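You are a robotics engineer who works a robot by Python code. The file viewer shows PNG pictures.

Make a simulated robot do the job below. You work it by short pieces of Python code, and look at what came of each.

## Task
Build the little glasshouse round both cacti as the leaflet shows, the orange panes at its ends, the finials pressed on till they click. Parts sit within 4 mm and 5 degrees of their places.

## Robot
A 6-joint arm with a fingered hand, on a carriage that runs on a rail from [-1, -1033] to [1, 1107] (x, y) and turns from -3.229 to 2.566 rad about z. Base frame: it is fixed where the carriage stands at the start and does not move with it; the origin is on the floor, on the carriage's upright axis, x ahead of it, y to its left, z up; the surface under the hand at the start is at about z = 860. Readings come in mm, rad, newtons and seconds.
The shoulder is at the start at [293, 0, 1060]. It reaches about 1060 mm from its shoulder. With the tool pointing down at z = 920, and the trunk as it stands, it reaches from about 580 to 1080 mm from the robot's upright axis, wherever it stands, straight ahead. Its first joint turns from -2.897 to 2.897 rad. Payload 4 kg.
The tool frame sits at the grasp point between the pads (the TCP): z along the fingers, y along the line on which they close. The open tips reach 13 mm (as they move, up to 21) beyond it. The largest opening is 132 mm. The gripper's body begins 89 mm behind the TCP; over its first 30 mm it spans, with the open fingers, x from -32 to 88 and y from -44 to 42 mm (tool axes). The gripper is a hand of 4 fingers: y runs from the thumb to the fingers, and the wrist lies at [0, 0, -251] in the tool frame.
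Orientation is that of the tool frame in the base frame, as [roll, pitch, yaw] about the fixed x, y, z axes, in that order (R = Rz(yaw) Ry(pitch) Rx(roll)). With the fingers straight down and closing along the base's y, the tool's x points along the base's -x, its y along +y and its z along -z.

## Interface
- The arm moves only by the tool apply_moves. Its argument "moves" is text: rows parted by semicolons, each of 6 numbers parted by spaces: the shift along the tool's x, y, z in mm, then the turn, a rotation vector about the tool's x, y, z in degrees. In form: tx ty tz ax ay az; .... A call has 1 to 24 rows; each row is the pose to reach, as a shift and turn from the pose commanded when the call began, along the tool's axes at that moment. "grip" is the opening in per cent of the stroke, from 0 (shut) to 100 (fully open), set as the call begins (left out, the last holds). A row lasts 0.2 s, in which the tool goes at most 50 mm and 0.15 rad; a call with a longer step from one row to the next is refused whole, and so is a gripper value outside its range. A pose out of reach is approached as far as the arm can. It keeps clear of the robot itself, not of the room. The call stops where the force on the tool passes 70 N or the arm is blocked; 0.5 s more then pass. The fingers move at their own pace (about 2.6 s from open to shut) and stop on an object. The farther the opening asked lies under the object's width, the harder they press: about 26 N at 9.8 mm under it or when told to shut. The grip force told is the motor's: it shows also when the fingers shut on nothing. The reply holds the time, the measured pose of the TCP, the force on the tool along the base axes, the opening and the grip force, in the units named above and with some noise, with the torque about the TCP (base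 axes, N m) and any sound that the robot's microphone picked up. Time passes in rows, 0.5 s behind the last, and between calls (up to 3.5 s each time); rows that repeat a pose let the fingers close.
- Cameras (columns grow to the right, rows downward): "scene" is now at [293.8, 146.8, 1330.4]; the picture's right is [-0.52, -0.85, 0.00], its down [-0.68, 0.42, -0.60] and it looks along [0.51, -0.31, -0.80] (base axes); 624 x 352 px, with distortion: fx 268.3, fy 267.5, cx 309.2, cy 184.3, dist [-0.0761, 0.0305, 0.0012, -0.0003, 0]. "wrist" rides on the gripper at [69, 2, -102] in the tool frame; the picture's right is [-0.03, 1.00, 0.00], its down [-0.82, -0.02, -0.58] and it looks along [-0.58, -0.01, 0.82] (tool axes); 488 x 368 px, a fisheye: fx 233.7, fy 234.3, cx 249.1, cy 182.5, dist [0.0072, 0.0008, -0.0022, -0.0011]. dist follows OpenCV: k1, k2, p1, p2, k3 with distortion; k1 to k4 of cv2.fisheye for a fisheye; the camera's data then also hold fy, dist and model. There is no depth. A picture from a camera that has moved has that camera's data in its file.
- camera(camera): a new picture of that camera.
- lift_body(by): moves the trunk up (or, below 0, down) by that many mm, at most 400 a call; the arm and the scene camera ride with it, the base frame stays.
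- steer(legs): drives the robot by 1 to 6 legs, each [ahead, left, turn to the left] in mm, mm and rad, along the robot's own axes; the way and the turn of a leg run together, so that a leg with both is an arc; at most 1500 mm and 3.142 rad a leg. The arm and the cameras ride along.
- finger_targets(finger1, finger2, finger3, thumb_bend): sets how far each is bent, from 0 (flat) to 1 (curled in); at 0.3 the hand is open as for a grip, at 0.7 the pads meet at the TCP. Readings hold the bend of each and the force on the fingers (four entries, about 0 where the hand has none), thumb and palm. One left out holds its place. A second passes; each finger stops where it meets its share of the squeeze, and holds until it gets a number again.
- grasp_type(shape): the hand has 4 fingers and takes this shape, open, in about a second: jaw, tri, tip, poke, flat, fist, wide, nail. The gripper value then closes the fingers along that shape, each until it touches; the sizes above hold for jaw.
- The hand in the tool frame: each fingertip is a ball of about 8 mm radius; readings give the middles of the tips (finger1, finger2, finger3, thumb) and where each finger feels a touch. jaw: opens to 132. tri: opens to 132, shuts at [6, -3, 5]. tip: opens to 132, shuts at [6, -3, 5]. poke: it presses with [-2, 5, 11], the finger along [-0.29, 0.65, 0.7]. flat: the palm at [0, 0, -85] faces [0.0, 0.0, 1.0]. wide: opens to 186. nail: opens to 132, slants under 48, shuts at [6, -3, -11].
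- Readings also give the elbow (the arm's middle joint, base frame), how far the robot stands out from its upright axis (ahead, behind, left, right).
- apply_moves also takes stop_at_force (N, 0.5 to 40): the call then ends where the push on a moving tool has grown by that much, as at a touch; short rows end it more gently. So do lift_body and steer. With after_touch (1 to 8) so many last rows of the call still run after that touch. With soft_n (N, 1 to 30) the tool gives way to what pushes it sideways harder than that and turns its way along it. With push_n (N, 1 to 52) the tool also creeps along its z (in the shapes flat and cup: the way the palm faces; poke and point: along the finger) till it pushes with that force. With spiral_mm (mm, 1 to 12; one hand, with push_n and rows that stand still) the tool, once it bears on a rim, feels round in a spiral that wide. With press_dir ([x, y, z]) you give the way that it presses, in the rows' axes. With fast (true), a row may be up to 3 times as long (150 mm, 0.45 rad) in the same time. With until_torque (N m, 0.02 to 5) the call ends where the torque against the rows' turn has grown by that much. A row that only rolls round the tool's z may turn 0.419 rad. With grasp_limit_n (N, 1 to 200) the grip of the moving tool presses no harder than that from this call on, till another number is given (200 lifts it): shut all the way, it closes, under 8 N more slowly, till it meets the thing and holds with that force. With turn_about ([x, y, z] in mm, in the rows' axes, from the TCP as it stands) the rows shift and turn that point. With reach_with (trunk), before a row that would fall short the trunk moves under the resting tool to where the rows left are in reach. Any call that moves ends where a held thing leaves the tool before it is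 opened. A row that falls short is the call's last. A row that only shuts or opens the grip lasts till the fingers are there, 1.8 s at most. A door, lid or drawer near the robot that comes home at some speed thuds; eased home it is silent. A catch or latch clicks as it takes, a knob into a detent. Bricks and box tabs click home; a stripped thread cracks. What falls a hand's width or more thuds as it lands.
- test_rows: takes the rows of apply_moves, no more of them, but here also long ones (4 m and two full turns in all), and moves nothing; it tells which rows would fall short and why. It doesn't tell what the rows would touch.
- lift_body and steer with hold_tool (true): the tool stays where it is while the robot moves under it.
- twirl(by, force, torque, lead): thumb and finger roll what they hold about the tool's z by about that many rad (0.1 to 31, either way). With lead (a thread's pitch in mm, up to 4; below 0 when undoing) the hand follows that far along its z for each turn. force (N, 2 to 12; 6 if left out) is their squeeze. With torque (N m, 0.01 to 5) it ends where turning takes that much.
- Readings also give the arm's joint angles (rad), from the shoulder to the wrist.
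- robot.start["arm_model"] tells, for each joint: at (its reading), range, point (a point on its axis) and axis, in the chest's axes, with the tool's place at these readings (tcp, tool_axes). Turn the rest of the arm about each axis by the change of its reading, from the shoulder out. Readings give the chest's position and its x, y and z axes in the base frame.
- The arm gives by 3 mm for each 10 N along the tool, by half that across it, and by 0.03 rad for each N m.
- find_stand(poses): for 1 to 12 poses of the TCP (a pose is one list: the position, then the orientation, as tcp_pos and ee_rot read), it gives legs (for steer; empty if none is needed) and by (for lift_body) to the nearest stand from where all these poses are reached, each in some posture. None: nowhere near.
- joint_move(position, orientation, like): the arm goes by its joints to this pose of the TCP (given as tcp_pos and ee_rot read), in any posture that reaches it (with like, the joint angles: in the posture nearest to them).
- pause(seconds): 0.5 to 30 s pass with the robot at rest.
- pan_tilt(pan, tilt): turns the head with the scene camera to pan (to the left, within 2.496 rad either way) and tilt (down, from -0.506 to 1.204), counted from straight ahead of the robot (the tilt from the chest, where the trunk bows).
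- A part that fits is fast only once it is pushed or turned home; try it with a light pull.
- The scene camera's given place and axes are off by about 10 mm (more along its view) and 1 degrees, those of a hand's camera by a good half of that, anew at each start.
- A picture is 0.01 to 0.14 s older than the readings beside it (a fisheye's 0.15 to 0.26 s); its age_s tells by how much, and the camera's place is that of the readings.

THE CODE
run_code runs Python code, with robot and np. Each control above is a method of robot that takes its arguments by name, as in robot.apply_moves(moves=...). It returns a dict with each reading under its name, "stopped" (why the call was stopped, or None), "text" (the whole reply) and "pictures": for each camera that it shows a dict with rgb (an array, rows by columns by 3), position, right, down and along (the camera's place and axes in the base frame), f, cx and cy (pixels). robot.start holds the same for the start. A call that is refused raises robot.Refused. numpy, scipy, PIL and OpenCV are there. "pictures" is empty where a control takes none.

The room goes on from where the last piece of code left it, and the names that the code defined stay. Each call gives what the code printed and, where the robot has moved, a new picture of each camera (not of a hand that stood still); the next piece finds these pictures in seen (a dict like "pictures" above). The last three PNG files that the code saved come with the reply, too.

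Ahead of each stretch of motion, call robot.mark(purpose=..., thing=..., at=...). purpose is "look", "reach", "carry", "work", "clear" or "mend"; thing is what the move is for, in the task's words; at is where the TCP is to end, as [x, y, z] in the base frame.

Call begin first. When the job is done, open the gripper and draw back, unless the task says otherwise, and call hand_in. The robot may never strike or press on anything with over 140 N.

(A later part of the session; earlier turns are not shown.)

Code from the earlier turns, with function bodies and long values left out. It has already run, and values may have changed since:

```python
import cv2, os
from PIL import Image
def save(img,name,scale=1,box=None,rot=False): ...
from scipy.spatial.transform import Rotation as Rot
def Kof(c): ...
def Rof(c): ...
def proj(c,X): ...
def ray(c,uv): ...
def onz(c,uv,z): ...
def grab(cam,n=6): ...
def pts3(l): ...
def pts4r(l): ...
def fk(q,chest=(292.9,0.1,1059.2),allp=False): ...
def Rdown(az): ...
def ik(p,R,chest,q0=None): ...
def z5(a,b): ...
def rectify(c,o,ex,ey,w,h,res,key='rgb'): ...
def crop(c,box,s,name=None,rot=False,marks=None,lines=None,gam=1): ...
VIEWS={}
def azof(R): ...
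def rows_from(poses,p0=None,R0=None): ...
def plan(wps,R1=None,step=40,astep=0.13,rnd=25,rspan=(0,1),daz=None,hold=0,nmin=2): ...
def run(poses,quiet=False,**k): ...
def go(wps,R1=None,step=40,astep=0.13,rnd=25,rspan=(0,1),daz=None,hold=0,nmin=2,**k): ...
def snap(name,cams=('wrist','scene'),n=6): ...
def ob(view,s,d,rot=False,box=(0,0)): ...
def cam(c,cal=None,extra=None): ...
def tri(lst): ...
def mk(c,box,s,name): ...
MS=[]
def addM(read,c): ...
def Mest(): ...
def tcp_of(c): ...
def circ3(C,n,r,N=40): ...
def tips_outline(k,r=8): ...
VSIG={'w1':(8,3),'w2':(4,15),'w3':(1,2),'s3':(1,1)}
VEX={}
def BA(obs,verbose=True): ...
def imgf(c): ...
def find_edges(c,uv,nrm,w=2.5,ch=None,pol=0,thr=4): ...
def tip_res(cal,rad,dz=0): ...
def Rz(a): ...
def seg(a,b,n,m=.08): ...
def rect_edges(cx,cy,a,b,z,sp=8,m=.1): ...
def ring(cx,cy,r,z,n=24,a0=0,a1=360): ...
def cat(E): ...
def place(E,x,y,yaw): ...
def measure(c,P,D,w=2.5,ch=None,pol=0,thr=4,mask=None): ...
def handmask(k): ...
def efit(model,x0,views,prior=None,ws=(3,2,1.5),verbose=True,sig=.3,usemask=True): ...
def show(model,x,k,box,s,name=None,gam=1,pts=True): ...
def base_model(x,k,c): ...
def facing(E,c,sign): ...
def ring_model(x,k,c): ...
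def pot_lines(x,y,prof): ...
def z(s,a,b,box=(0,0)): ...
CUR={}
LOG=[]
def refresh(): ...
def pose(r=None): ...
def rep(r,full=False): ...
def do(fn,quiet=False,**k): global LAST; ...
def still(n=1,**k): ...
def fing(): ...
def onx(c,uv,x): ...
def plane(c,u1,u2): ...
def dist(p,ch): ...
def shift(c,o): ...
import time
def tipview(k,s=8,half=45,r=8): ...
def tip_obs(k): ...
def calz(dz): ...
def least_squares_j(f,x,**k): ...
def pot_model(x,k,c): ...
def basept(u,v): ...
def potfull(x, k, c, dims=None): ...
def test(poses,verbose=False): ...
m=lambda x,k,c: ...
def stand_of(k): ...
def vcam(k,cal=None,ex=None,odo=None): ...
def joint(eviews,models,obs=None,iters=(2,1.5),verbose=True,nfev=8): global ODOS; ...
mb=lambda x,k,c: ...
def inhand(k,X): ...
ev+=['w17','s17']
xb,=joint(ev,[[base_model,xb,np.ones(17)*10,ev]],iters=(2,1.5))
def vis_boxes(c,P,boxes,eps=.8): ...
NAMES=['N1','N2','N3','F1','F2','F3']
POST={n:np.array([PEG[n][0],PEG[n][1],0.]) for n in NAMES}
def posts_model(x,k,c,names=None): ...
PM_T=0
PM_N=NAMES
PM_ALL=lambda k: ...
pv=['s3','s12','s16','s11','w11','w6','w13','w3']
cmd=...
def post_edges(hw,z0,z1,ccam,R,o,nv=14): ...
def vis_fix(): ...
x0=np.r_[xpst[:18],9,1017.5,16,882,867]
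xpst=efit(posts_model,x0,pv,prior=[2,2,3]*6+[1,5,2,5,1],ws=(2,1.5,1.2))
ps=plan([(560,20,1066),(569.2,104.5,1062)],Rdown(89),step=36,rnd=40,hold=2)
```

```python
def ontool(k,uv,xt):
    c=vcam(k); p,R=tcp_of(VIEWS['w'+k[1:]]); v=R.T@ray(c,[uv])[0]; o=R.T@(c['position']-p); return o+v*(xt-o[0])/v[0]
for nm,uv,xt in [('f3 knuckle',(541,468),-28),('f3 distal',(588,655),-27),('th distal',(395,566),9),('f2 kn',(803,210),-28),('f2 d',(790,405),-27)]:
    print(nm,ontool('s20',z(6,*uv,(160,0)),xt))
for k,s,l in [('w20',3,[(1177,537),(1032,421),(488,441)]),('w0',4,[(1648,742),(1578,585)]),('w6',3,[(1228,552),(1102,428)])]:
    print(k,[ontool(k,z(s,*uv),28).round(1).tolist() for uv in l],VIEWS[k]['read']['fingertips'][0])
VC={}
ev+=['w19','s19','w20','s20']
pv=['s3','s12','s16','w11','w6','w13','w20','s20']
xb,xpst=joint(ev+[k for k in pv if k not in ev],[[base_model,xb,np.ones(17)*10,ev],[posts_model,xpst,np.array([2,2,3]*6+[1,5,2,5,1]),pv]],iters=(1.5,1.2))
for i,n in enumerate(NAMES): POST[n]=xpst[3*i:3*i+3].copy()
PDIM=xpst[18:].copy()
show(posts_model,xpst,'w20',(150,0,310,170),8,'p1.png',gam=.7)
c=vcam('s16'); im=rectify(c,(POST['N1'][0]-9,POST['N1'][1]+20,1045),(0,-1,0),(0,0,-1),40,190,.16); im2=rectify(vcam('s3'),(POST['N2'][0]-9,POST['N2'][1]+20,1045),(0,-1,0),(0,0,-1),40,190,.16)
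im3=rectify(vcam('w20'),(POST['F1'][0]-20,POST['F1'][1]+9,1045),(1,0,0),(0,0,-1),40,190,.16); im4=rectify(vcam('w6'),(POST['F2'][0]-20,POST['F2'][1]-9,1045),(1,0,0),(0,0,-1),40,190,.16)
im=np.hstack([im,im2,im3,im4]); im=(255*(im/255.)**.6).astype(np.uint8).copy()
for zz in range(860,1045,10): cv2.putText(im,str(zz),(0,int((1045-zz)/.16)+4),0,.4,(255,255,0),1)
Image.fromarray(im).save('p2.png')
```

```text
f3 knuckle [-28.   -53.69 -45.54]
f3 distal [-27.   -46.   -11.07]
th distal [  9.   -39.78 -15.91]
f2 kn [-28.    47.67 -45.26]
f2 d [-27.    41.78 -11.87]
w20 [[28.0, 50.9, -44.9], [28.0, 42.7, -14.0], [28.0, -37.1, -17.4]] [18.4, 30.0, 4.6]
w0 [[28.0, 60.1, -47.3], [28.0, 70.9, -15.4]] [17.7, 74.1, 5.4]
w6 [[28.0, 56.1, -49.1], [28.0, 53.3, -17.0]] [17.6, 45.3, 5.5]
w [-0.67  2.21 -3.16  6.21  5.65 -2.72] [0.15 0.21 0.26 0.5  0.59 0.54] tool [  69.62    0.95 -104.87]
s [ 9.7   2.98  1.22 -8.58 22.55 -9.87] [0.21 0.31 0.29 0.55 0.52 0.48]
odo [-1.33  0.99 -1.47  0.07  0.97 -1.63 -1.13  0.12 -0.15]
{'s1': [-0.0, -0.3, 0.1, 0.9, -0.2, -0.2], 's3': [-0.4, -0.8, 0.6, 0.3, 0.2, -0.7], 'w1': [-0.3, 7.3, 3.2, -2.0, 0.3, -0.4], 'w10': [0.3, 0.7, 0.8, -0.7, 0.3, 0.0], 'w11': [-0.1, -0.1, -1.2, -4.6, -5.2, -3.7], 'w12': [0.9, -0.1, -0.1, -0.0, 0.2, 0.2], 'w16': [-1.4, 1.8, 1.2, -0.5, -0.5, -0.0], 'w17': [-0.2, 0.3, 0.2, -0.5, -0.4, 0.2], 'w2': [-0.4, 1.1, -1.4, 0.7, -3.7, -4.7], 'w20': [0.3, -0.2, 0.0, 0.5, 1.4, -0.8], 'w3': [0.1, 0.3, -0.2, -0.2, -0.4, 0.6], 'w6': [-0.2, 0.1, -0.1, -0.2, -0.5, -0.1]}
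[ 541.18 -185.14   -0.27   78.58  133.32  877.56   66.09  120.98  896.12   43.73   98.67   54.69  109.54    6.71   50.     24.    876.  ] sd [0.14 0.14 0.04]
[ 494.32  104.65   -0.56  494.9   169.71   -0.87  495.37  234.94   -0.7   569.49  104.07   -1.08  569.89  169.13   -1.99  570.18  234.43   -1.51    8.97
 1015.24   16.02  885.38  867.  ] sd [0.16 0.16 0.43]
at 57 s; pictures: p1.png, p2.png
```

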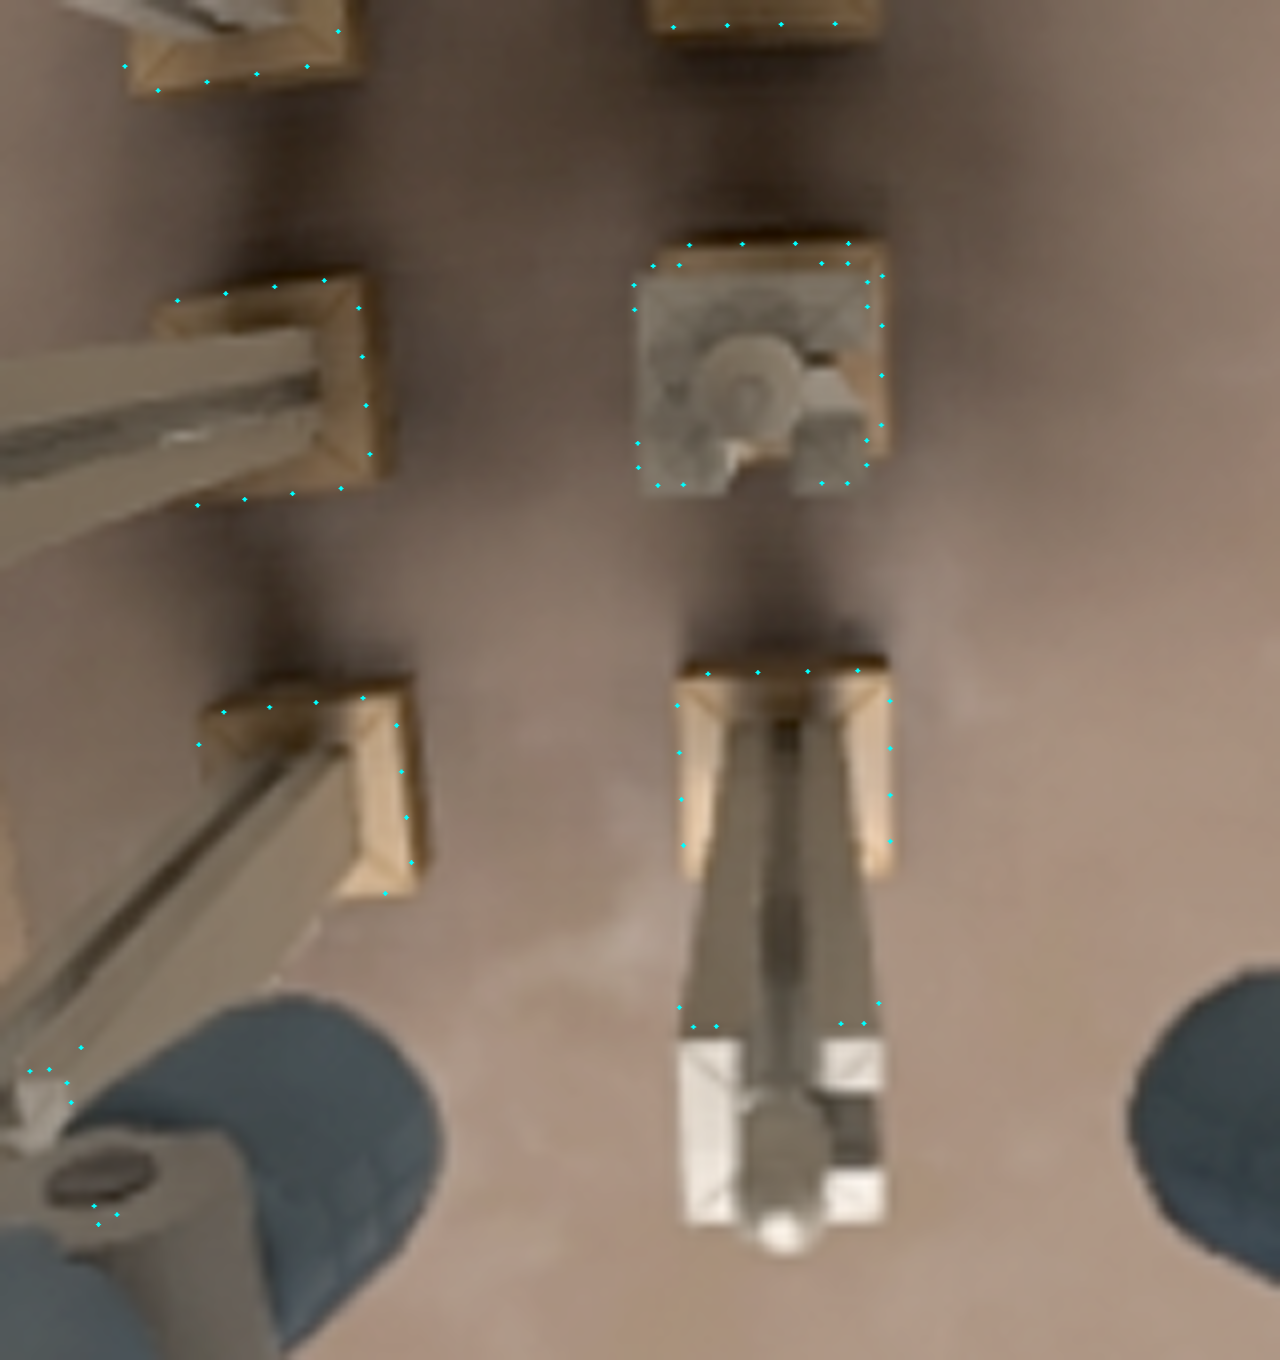

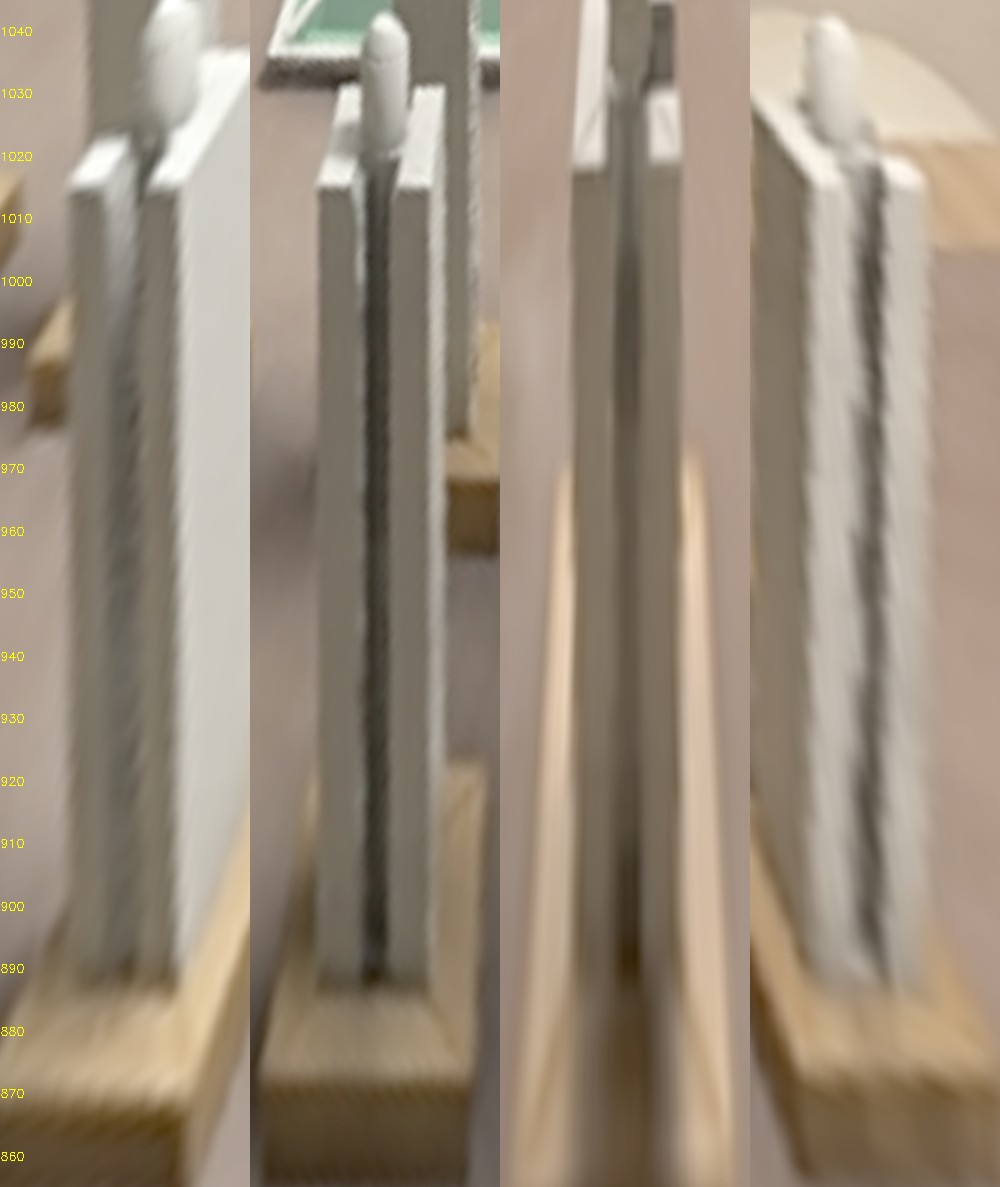

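```python
def post_edges(hw,z0,z1,ccam,R,o,nv=14):
    a=R.T@(ccam-o); E=[]; vis=[a[0]>11,a[1]>11,a[0]<-11,a[1]<-11]; C=[(hw,hw),(-hw,hw),(-hw,-hw),(hw,-hw)]
    for i in range(4):
        if vis[i] or vis[(i+1)%4]: E.append(seg(C[i]+(z0,),C[i]+(z1,),nv,.04))
    for i in range(4):
        p,q=np.array(C[i-1]+(z1,)),np.array(C[i]+(z1,))
        E.append(seg(p,p+(q-p)*.28,3,.25)); E.append(seg(q-(q-p)*.28,q,3,.25))
    P,D=cat(E); return P@R.T+o,D@R.T
def posts_model(x,k,c,names=None):
    names=names or PM_N; dims=x[3*len(names):] if len(x)>3*len(names) else PDIM
    key=(k,tuple(names),PM_T); out=[]
    for i,n in enumerate(names):
        px,py,yaw=x[3*i:3*i+3]; o0=np.r_[POST[n][:2],0]; R=Rz(yaw); o=np.array([px,py,0])
        if (key,n,'c') not in VC: VC[key,n,'c']=Rz(POST[n][2]).T@(c['position']-o0)
        cc=R@VC[key,n,'c']+o
        P,D=post_edges(dims[0],dims[3]+6,dims[1],cc,R,o)
        S=place(cat(rect_edges(0,0,dims[2],dims[2],dims[3],4,.15)),px,py,yaw)
        P=np.vstack([P,S[0]]); D=np.vstack([D,S[1]])
        if (key,n) not in VC:
            bx=[(np.r_[POST[q][:2],955],Rz(POST[q][2]),np.array([10.5,10.5,80])) for q in PM_ALL(k) if q!=n]+[(np.r_[POST[n][:2],948],Rz(POST[n][2]),np.array([8,8,62])),(np.r_[POST[n][:2],1026],np.eye(3),np.array([5,5,11]))]
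            VC[key,n]=vis_boxes(c,P,bx)
        v=VC[key,n]; out.append((P[v],D[v],dict(thr=3)))
    return out
VC={}; VEX['w20']=np.zeros(6)
VSIG.update({'w4':(.5,.7),'w17':(.3,.5),'w10':(.7,.7),'w16':(2,1),'w11':(2,5),'w12':(2,1),'s3':(.7,.7)})
pv=['s1','s3','s12','s16','s11','w11','w6','w13','w20','s20','w3','w12']
xpst[19]=1016
t0=time.time()
xb,xpst=joint(ev+[k for k in pv if k not in ev],[[base_model,xb,np.ones(17)*10,ev],[posts_model,xpst,np.array([2,2,3]*6+[1,5,2,5,1]),pv]],iters=(2.5,2,1.5,1.2)); print(time.time()-t0)
for i,n in enumerate(NAMES): POST[n]=xpst[3*i:3*i+3].copy()
PDIM=xpst[18:].copy()
show(posts_model,xpst,'w20',(110,0,290,170),8,'p1.png',gam=.7)
```

```text
w [-0.77  1.6  -3.54  4.43  5.35 -2.47] [0.15 0.21 0.26 0.43 0.56 0.54] tool [  70.35    0.86 -104.83]
s [ 9.44  2.86  1.3  -9.2  23.49 -9.54] [0.19 0.28 0.28 0.43 0.48 0.47]
odo [-0.52  0.85 -2.36 -0.01  0.92 -1.86 -1.37 -0.   -1.59]
{'s12': [-0.0, -0.6, 0.3, 0.5, -0.0, -0.4], 's16': [-0.0, 0.1, 0.0, 0.0, 0.1, 0.7], 's20': [0.0, 0.1, 0.0, -0.0, 0.0, 0.6], 's3': [-0.1, -0.3, -0.1, 0.2, 0.2, -0.9], 'w1': [0.1, 6.5, 2.9, -1.5, 0.0, -0.6], 'w10': [0.8, 1.3, 1.3, 0.0, 0.0, 0.1], 'w11': [0.4, -0.4, -0.1, -5.8, -7.0, -3.8], 'w12': [2.0, 0.1, -0.7, -0.7, -0.4, 0.6], 'w16': [-1.6, 2.1, 1.7, -0.1, -0.4, 0.3], 'w17': [-0.3, 0.8, 0.8, -0.4, -0.5, 0.5], 'w2': [0.5, 0.9, -1.1, 2.8, -4.7, -5.0], 'w20': [0.2, -0.3, 0.1, 0.3, 1.9, -1.2], 'w3': [0.7, -0.2, 0.7, 0.6, -2.5, 1.3], 'w4': [0.6, -0.8, 0.1, 0.2, 0.0, 0.3]}
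[ 540.88 -185.26   -0.33   78.51  133.23  877.65   66.02  120.91  896.24   43.67   98.68   54.61  109.53    6.7    50.     24.    876.  ] sd [0.16 0.16 0.04]
[ 494.22  104.59   -0.71  494.89  169.57   -1.22  495.51  234.61   -0.95  569.3   103.86   -1.62  569.57  168.98   -2.47  570.09  234.02   -2.41    9.01
 1015.81   16.01  885.85  867.  ] sd [0.13 0.14 0.2 ]
68.1465277671814
at 57 s; pictures: p1.png
```

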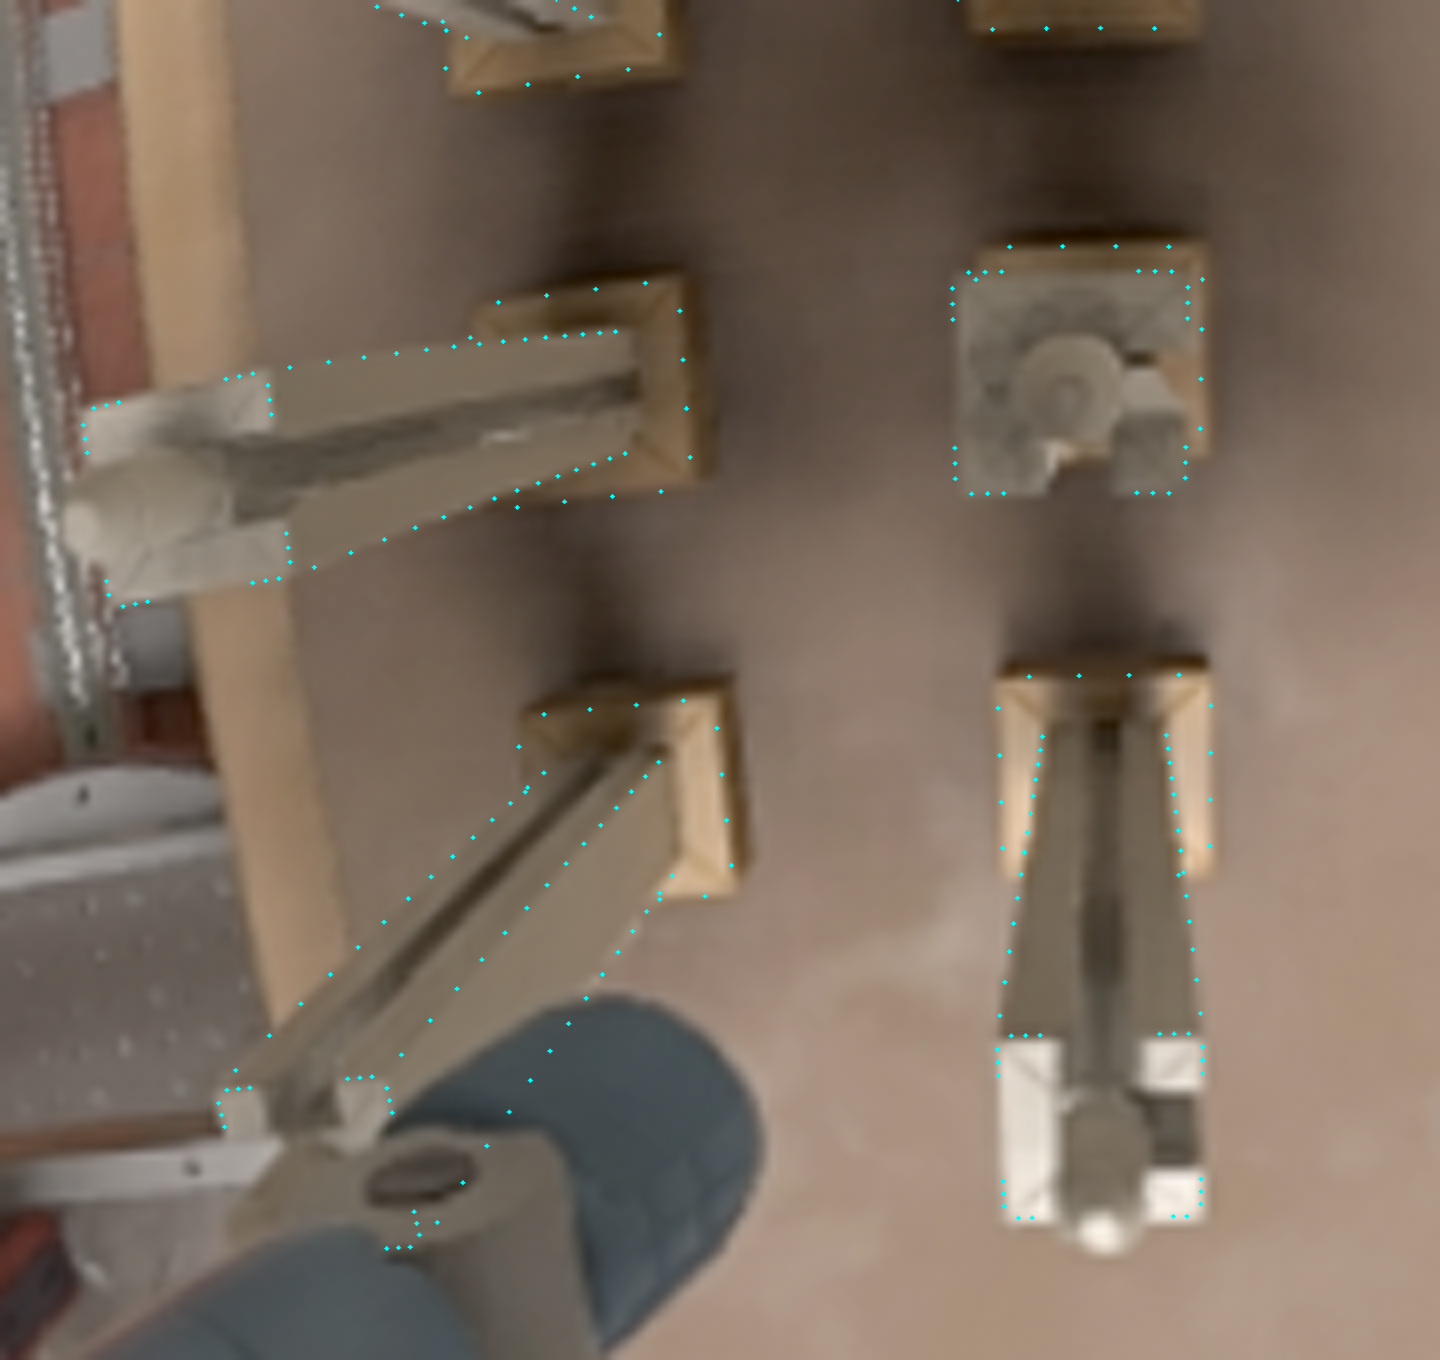

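```python
def pinch_tcp(xy,zt,R,xt=18.): return np.r_[xy[0],xy[1],zt]-R@[xt,0,5.]
R=Rdown(89.2); g=pinch_tcp(POST['F1'],992,R); print(g)
robot.mark(purpose='reach',thing='corner post F1',at=list(g))
ps=plan([g+[0,0,35],g],R,step=20,rnd=15,hold=1); print(test(ps))
r=run(ps,grip=28); fing()
snap('21')
def post6(x,k,c,top=True,zr=(4,126)):
    # x: centre of the shoulder face xyz, lean x,y (mrad), yaw (deg)
    R=Rot.from_rotvec([-x[4]/1000,x[3]/1000,0]).as_matrix()@Rz(x[5]); o=np.array(x[:3]); hw=9.
    if (k,P6T) not in VC: VC[k,P6T]=R.T@(c['position']-o)
    a=VC[k,P6T]; vis=[a[0]>11,a[1]>11,a[0]<-11,a[1]<-11]; C=[(hw,hw),(-hw,hw),(-hw,-hw),(hw,-hw)]; E=[]
    for i in range(4):
        if vis[i] or vis[(i+1)%4]: E.append(seg(C[i]+(zr[0],),C[i]+(zr[1],),24,.01))
    for i in range(4):
        p,q=np.array(C[i-1]+(130.,)),np.array(C[i]+(130.,))
        if top and (vis[i] or k[0]=='w'): E.append(seg(p,p+(q-p)*.28,3,.25)); E.append(seg(q-(q-p)*.28,q,3,.25))
        if vis[i]:
            p=p-[0,0,130]; q=q-[0,0,130]; E.append(seg(p,p+(q-p)*.3,3,.3)); E.append(seg(q-(q-p)*.3,q,3,.3))
    P,D=cat(E); return [(P@R.T+o,D@R.T,dict(thr=2.5))]
P6T=1
x21=efit(post6,np.r_[POST['F1'][:2],885.8,0,0,-.8],['w21','s21'],prior=[3,3,.3,5,5,2],ws=(2.5,2,1.5))
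print('in hand',inhand('w21',x21[:3]+[0,0,106]))
a=show(post6,x21,'w21',(170,70,330,270),6,gam=.7); b=show(post6,x21,'s21',(200,40,340,240),6,gam=.7); Image.fromarray(np.hstack([a,b])).save('p1.png')
```

```text
[569.05  85.86 997.  ]
every row is in reach
t 58.5 tcp [568.61  85.86 997.49] az 89.51 tilt [6.6, 1.7] F [-0.4, -0.4, 0.1] T [0.01, 0.01, 0.01] gap 36.9 gf 0.1 stop None
   tips [[18.8, 26.2, 4.6], [-17.8, 26.6, 5.7], [-17.4, -26.6, 4.9], [18.6, -25.8, 4.2]] ff [0.0, 0.0, 0.0, 0.1, 0.1, 0.1] bend [0.59, 0.59, 0.59, 0.59]
fit [569.13 104.12 885.73   0.72  -3.91  -1.95] 
 sd [0.1  0.15 0.21 0.92 2.53 0.36] n 111 med px 0.13
in hand [18.25  0.32  5.79]
at 58 s; pictures: scene, wrist, p1.png
```

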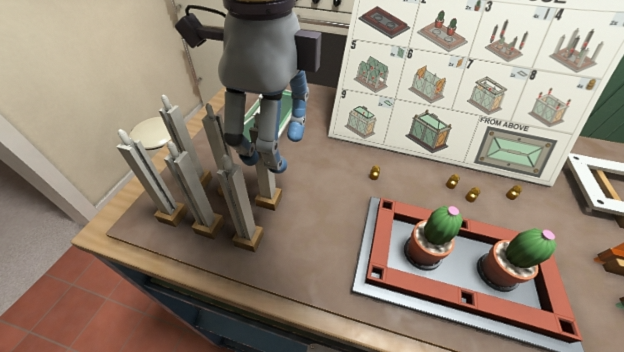

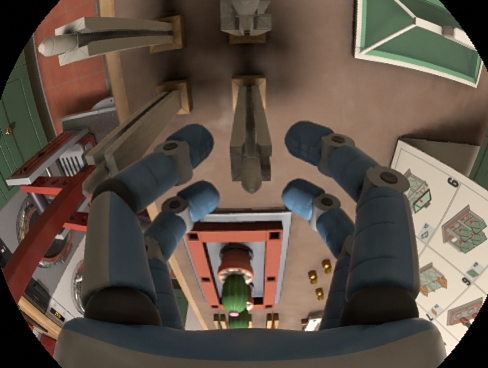

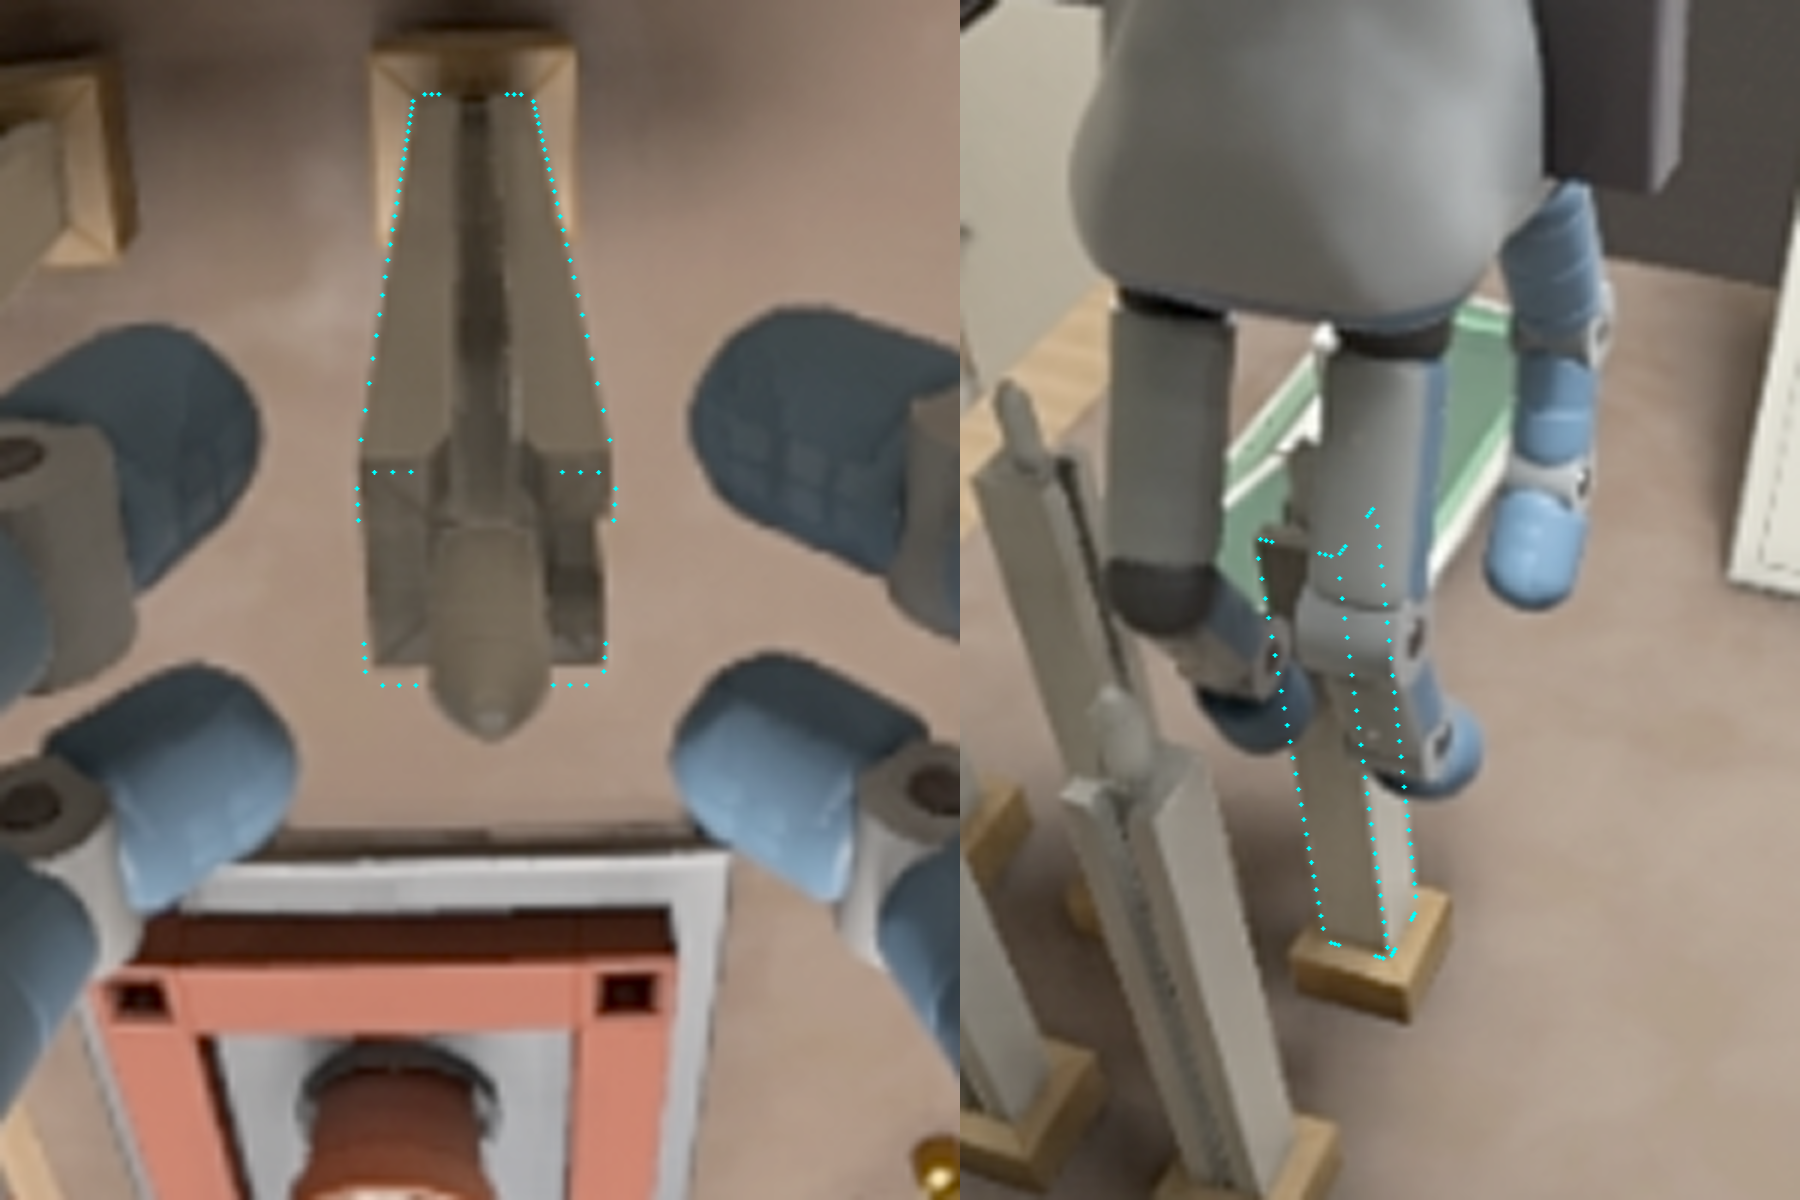

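```python
VSIG.update({'w21':(2,1),'w17':(1.5,.7),'w4':(1.5,.7)})
r=still(1,grip=0,grasp_limit_n=16); fing()
snap('22')
P6T+=1
x22=efit(post6,np.r_[POST['F1'][:2],885.8,0,0,-.8],['w22','s22'],prior=[3,3,2,10,10,2],ws=(3,2,1.5))
print('in hand',inhand('w22',x22[:3]+[0,0,106]))
a=show(post6,x22,'w22',(170,70,330,270),6,gam=.7); b=show(post6,x22,'s22',(200,40,340,240),6,gam=.7); Image.fromarray(np.hstack([a,b])).save('p1.png')
```

```text
t 60.0 tcp [568.68  85.97 997.7 ] az 89.51 tilt [6.9, 2.3] F [-0.8, 0.9, 0.6] T [-0.01, 0.0, -0.03] gap 11.1 gf 2.7 stop None
    mean force: [0.14, 0.04, 0.08]
    touch: [[19.5, 8.9, 7.0], -, -, [17.7, -8.9, 5.5]]
   tips [[18.0, 17.2, 5.9], [-18.2, 8.1, 4.6], [-17.2, -8.2, 5.0], [17.9, -16.2, 5.0]] ff [0.4, 0.1, 0.1, 0.1, 0.4, 0.0] bend [0.65, 0.7, 0.7, 0.65]
fit [568.84 103.92 891.39   4.05  -4.46  -2.34] 
 sd [0.13 0.11 0.4  1.62 1.83 0.51] n 91 med px 0.10
in hand [17.95  0.    0.35]
at 60 s; pictures: scene, wrist, p1.png
```

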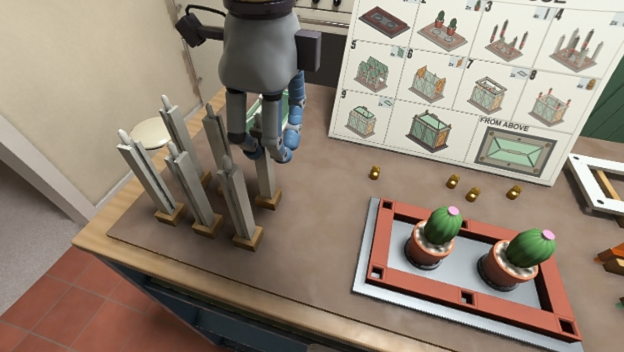

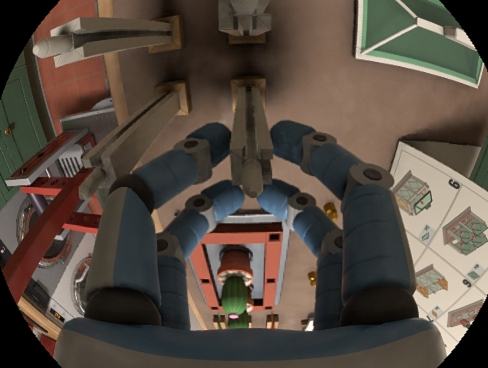

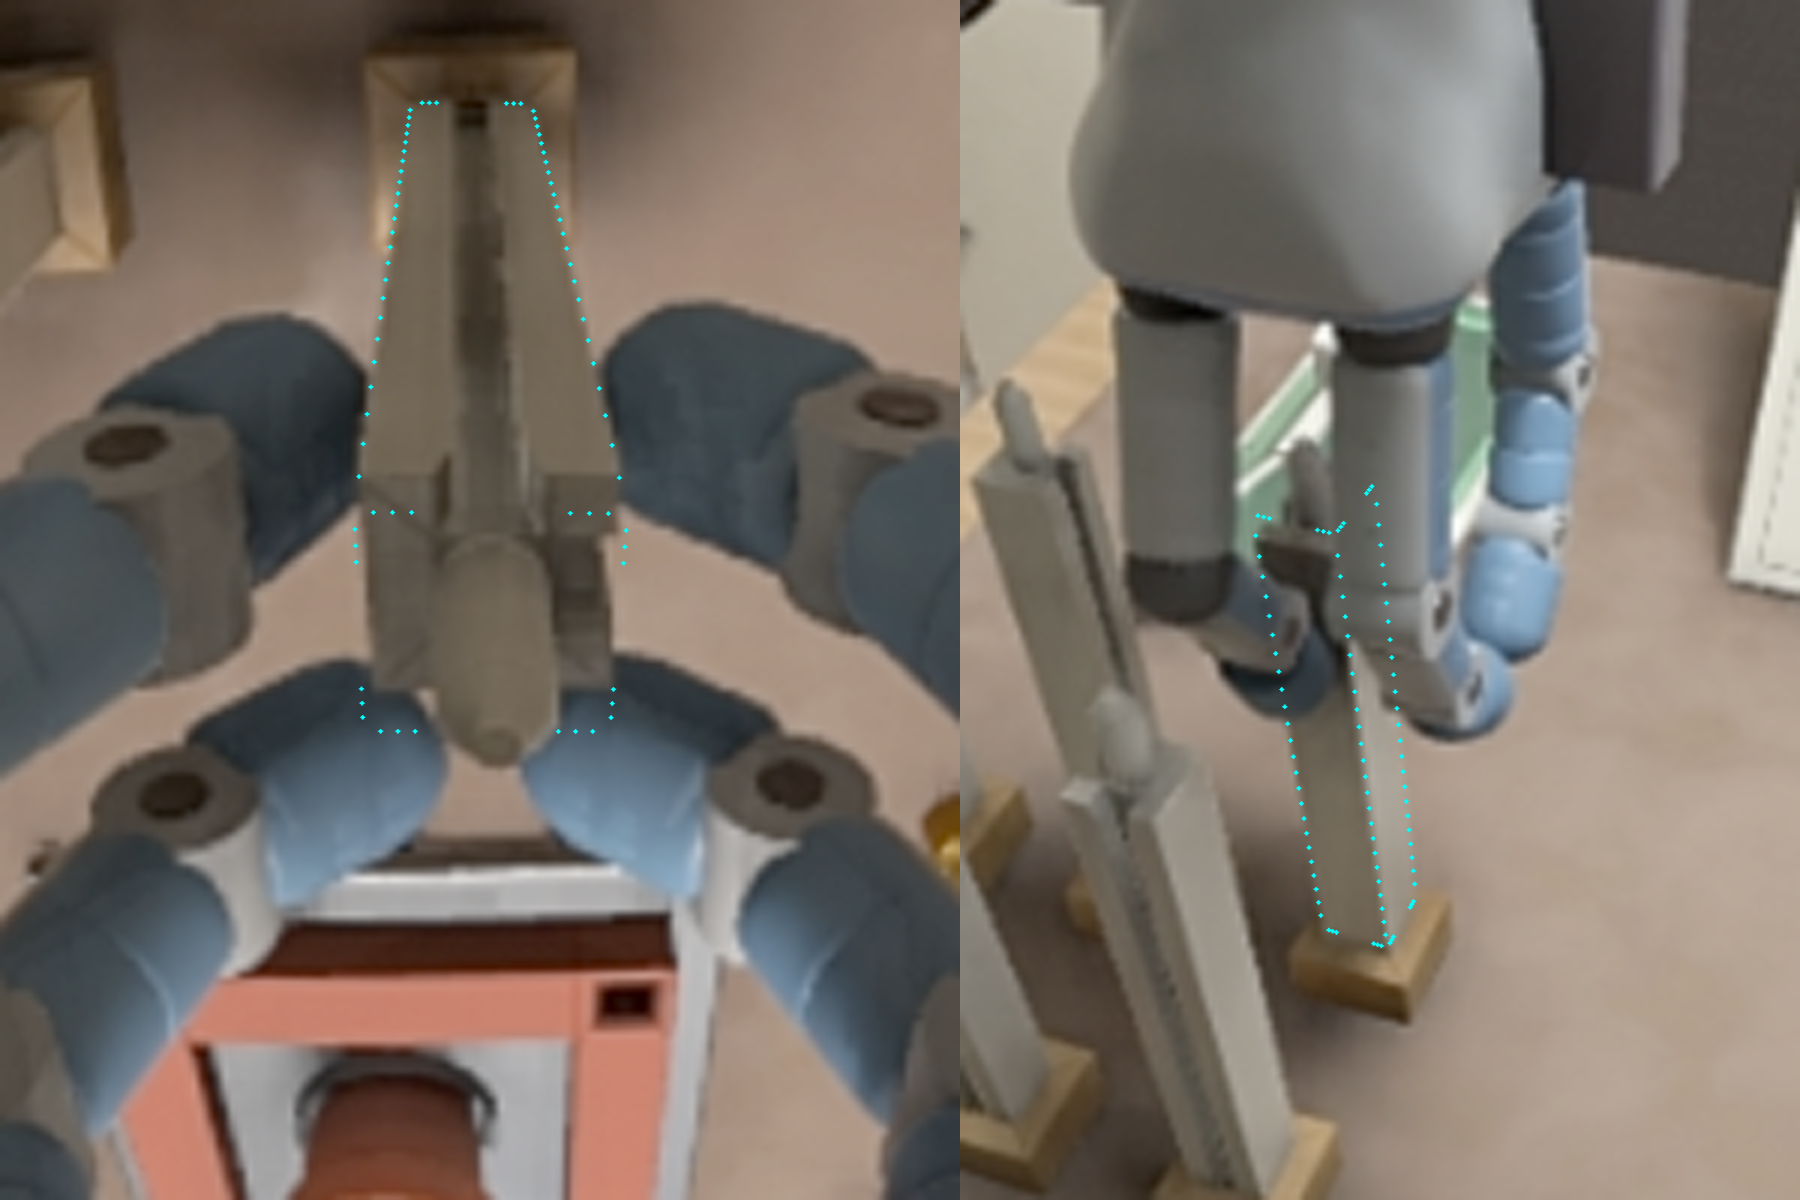

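```python
PLEN=130.
def post6(x,k,c,top=True,zr=(4,124)):
    R=Rot.from_rotvec([-x[4]/1000,x[3]/1000,0]).as_matrix()@Rz(x[5]); o=np.array(x[:3]); hw=9.; Ln=x[6] if len(x)>6 else PLEN
    if (k,P6T) not in VC: VC[k,P6T]=R.T@(c['position']-o)
    a=VC[k,P6T]; vis=[a[0]>11,a[1]>11,a[0]<-11,a[1]<-11]; C=[(hw,hw),(-hw,hw),(-hw,-hw),(hw,-hw)]; E=[]
    for i in range(4):
        if vis[i] or vis[(i+1)%4]: E.append(seg(C[i]+(zr[0],),C[i]+(zr[1],),24,.01))
    for i in range(4):
        p,q=np.array(C[i-1]+(Ln,)),np.array(C[i]+(Ln,))
        if top and (vis[i] or k[0]=='w'): E.append(seg(p,p+(q-p)*.28,3,.25)); E.append(seg(q-(q-p)*.28,q,3,.25))
        if vis[i]:
            p=p-[0,0,Ln]; q=q-[0,0,Ln]; E.append(seg(p,p+(q-p)*.3,3,.3)); E.append(seg(q-(q-p)*.3,q,3,.3))
    P,D=cat(E); return [(P@R.T+o,D@R.T,dict(thr=2.))]
P6T+=1
x22=efit(post6,np.r_[POST['F1'][:2],888,0,0,-.8,128],['w22','s22','s16','s12','s20','w20'],prior=[3,3,2,3,3,2,3],ws=(2,1.5,1.2),usemask=True)
r=still(3); fing()
snap('23')
P6T+=1; PLEN=x22[6]
x23=efit(post6,x22[:6],['w23','s23'],prior=[3,3,2,10,10,2],ws=(2.5,2,1.5),usemask=False)
print('in hand',inhand('w23',x23[:3]+[0,0,104]))
a=show(post6,x23,'w23',(170,70,330,270),6,gam=.7); b=show(post6,x23,'s23',(200,40,340,240),6,gam=.7); Image.fromarray(np.hstack([a,b])).save('p1.png')
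```

```text
fit [569.07 104.02 886.29   0.98  -3.6   -2.38 129.65] 
 sd [0.09 0.09 0.29 0.96 1.   0.26 0.32] n 390 med px 0.13
t 60.7 tcp [568.73  85.99 997.48] az 89.51 tilt [6.7, 1.9] F [0.7, 0.4, 0.7] T [-0.02, 0.02, -0.02] gap 10.6 gf 15.8 stop None
    mean force: [0.36, -0.04, -0.2]
    touch: [[18.9, 9.0, 4.7], -, -, [19.0, -9.4, 3.8]]
   tips [[18.1, 14.3, 4.2], [-18.4, 4.9, 4.0], [-17.5, -4.8, 3.6], [17.4, -13.7, 4.2]] ff [14.3, 0.1, 0.0, 0.0, 13.9, 0.0] bend [0.67, 0.71, 0.72, 0.65]
fit [569.03 104.23 887.87  -3.15  -1.45   1.05] 
 sd [0.1  0.15 0.22 0.9  1.65 0.34] n 152 med px 0.18
in hand [18.24  0.11  5.65]
at 61 s; pictures: scene, wrist, p1.png
```

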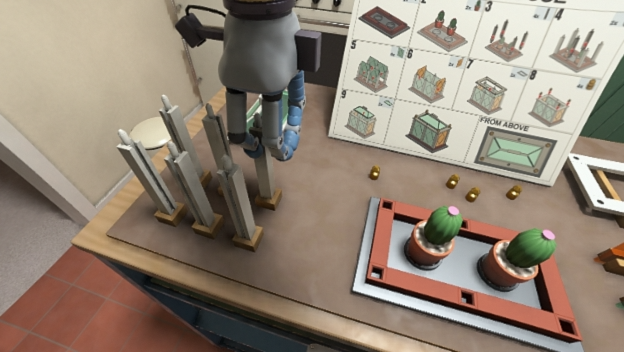

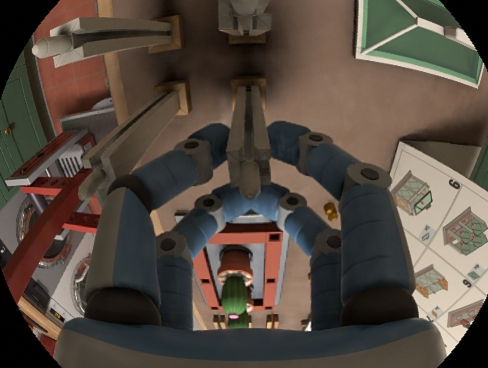

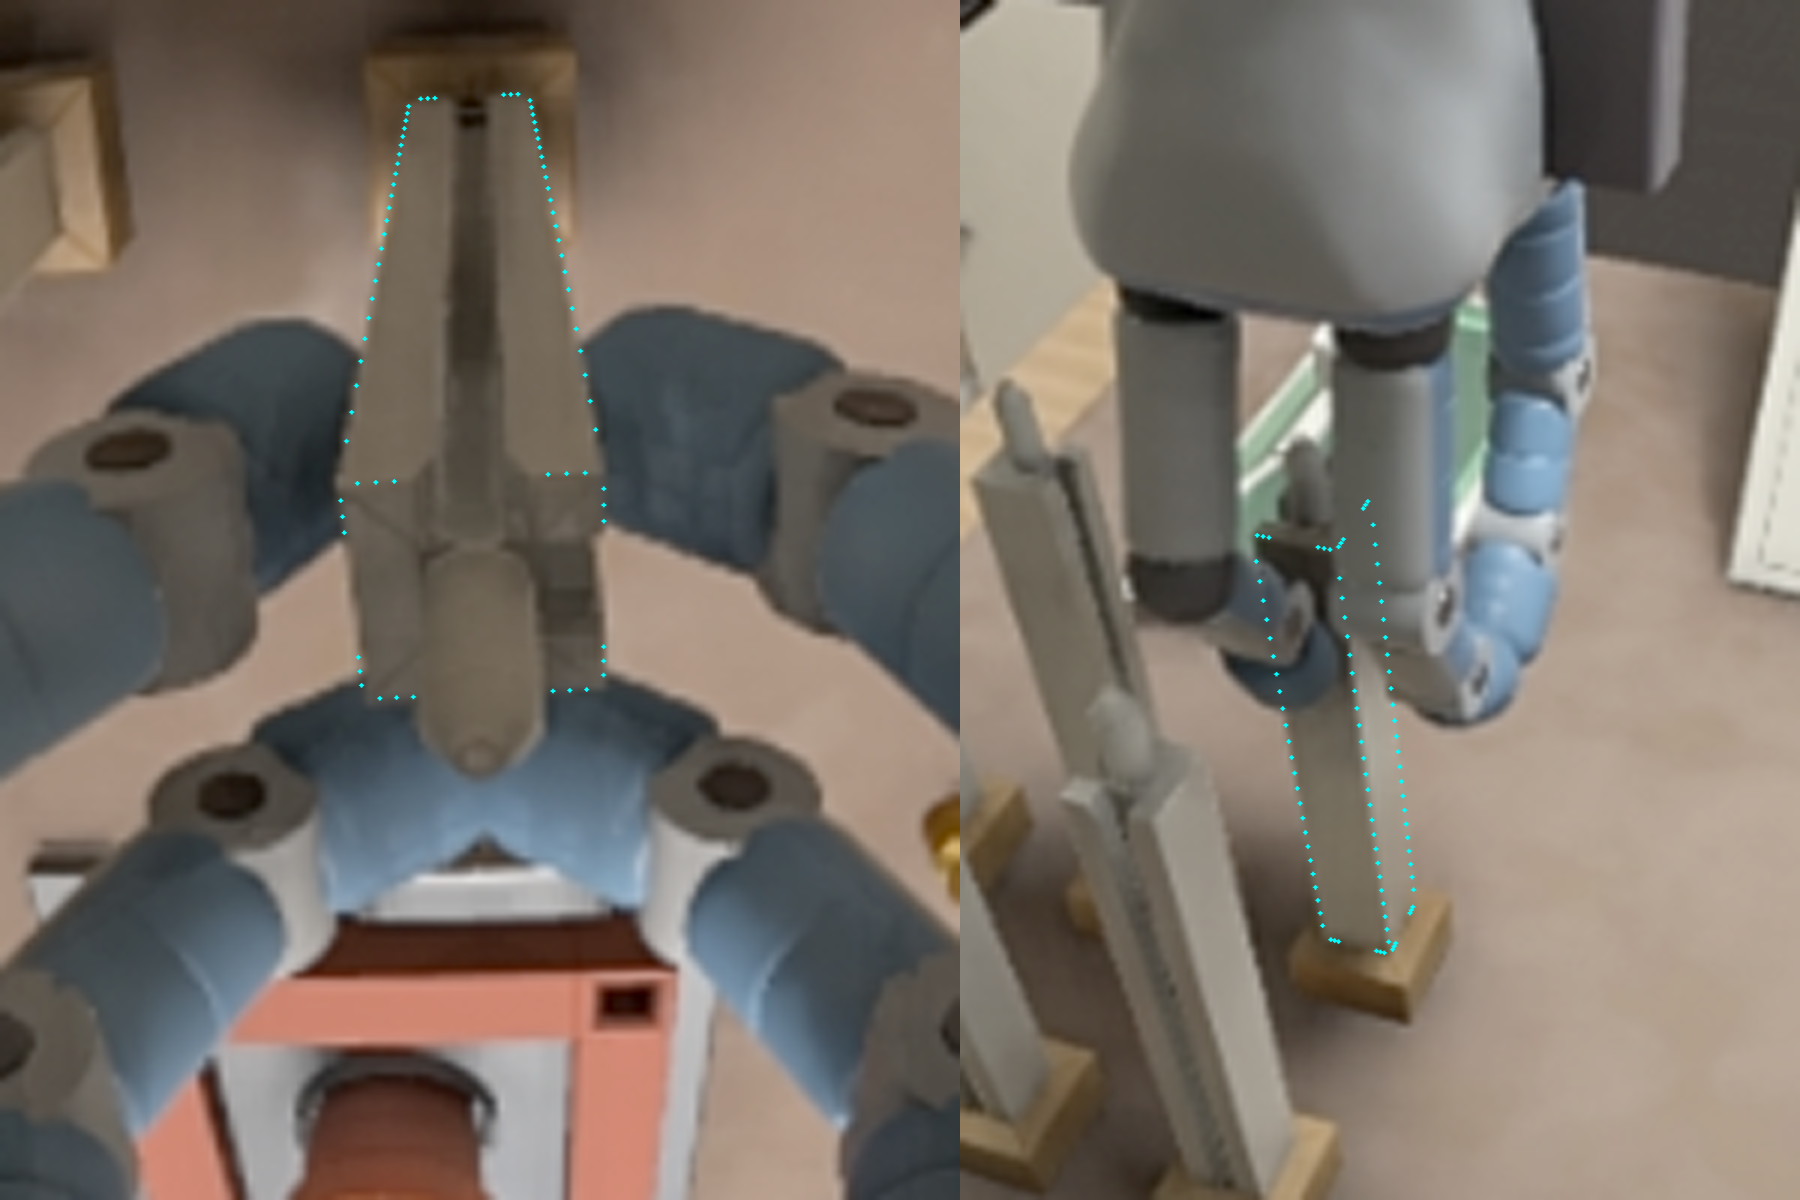

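```python
SOCK={'NR':(-55,-110),'NM':(-55,0),'NL':(-55,110),'FR':(55,-110),'FM':(55,0),'FL':(55,110)}
p,R=pose(); off=x23[:3]-p
s=basept(*SOCK['NR']); print(s)
W=lambda x,y,z_:np.array([x,y,z_])-off
robot.mark(purpose='carry',thing='corner post F1',at=list(W(*s,896.2)))
ps=[(p+[0,0,d],R) for d in (5,13,24)]
_c=CUR['c']
def plan_from(p0,R0,*a,**k):
    global pose
    old=pose; pose=lambda r=None:(np.array(p0,float),R0)
    try: return plan(*a,**k)
    finally: pose=old
ps+=plan_from(p+[0,0,24],R,[W(569,104,950),W(484,-30,948),W(s[0],s[1],945),W(s[0],s[1],930)],Rdown(89.2),step=34,rnd=[25,50,15],hold=2)
print(len(ps),test(ps)); r=run(ps); fing()
snap('24')
P6T+=1
x24=efit(post6,np.r_[pose()[0]+off,x23[3:]],['w24','s24'],prior=[5,5,3,30,30,5],ws=(5,4,3,2,1.5),usemask=False)
def twoview(model,x,k,wbox,sbox=None,s=6,name='p1.png',gam=.7):
    if sbox is None:
        u=proj(vcam('s'+k),np.array(x[:3])+[0,0,55])[0]; h=wbox[3]-wbox[1]; x0=int(np.clip(u[0]-70,0,624-140)); y0=int(np.clip(u[1]-h/2,0,352-h)); sbox=(x0,y0,x0+140,y0+h)
    Image.fromarray(np.hstack([show(model,x,'w'+k,wbox,s,gam=gam),show(model,x,'s'+k,sbox,s,gam=gam)])).save(name)
twoview(post6,x24,'24',(170,40,330,240))
```

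```text
[ 485.25 -294.95]
20 every row is in reach
t 65.0 tcp [ 487.21 -312.28 1038.93] az 89.02 tilt [-4.2, -6.2] F [0.6, 0.3, 0.6] T [0.0, -0.01, 0.0] gap 10.5 gf 15.8 stop None
    mean force: [-0.04, -0.14, -0.12]
    touch: [[18.5, 8.9, 4.0], -, -, [18.8, -8.5, 4.0]]
   tips [[18.1, 14.3, 4.2], [-18.4, 4.9, 4.0], [-17.5, -4.8, 3.6], [17.4, -13.7, 4.2]] ff [14.5, 0.0, 0.0, 0.0, 13.6, 0.0] bend [0.67, 0.71, 0.72, 0.65]
fit [ 486.64 -294.79  927.24   12.32   -4.58    1.61] 
 sd [0.1  0.12 0.27 0.9  1.15 0.35] n 101 med px 0.25
at 65 s; pictures: scene, wrist, p1.png
```

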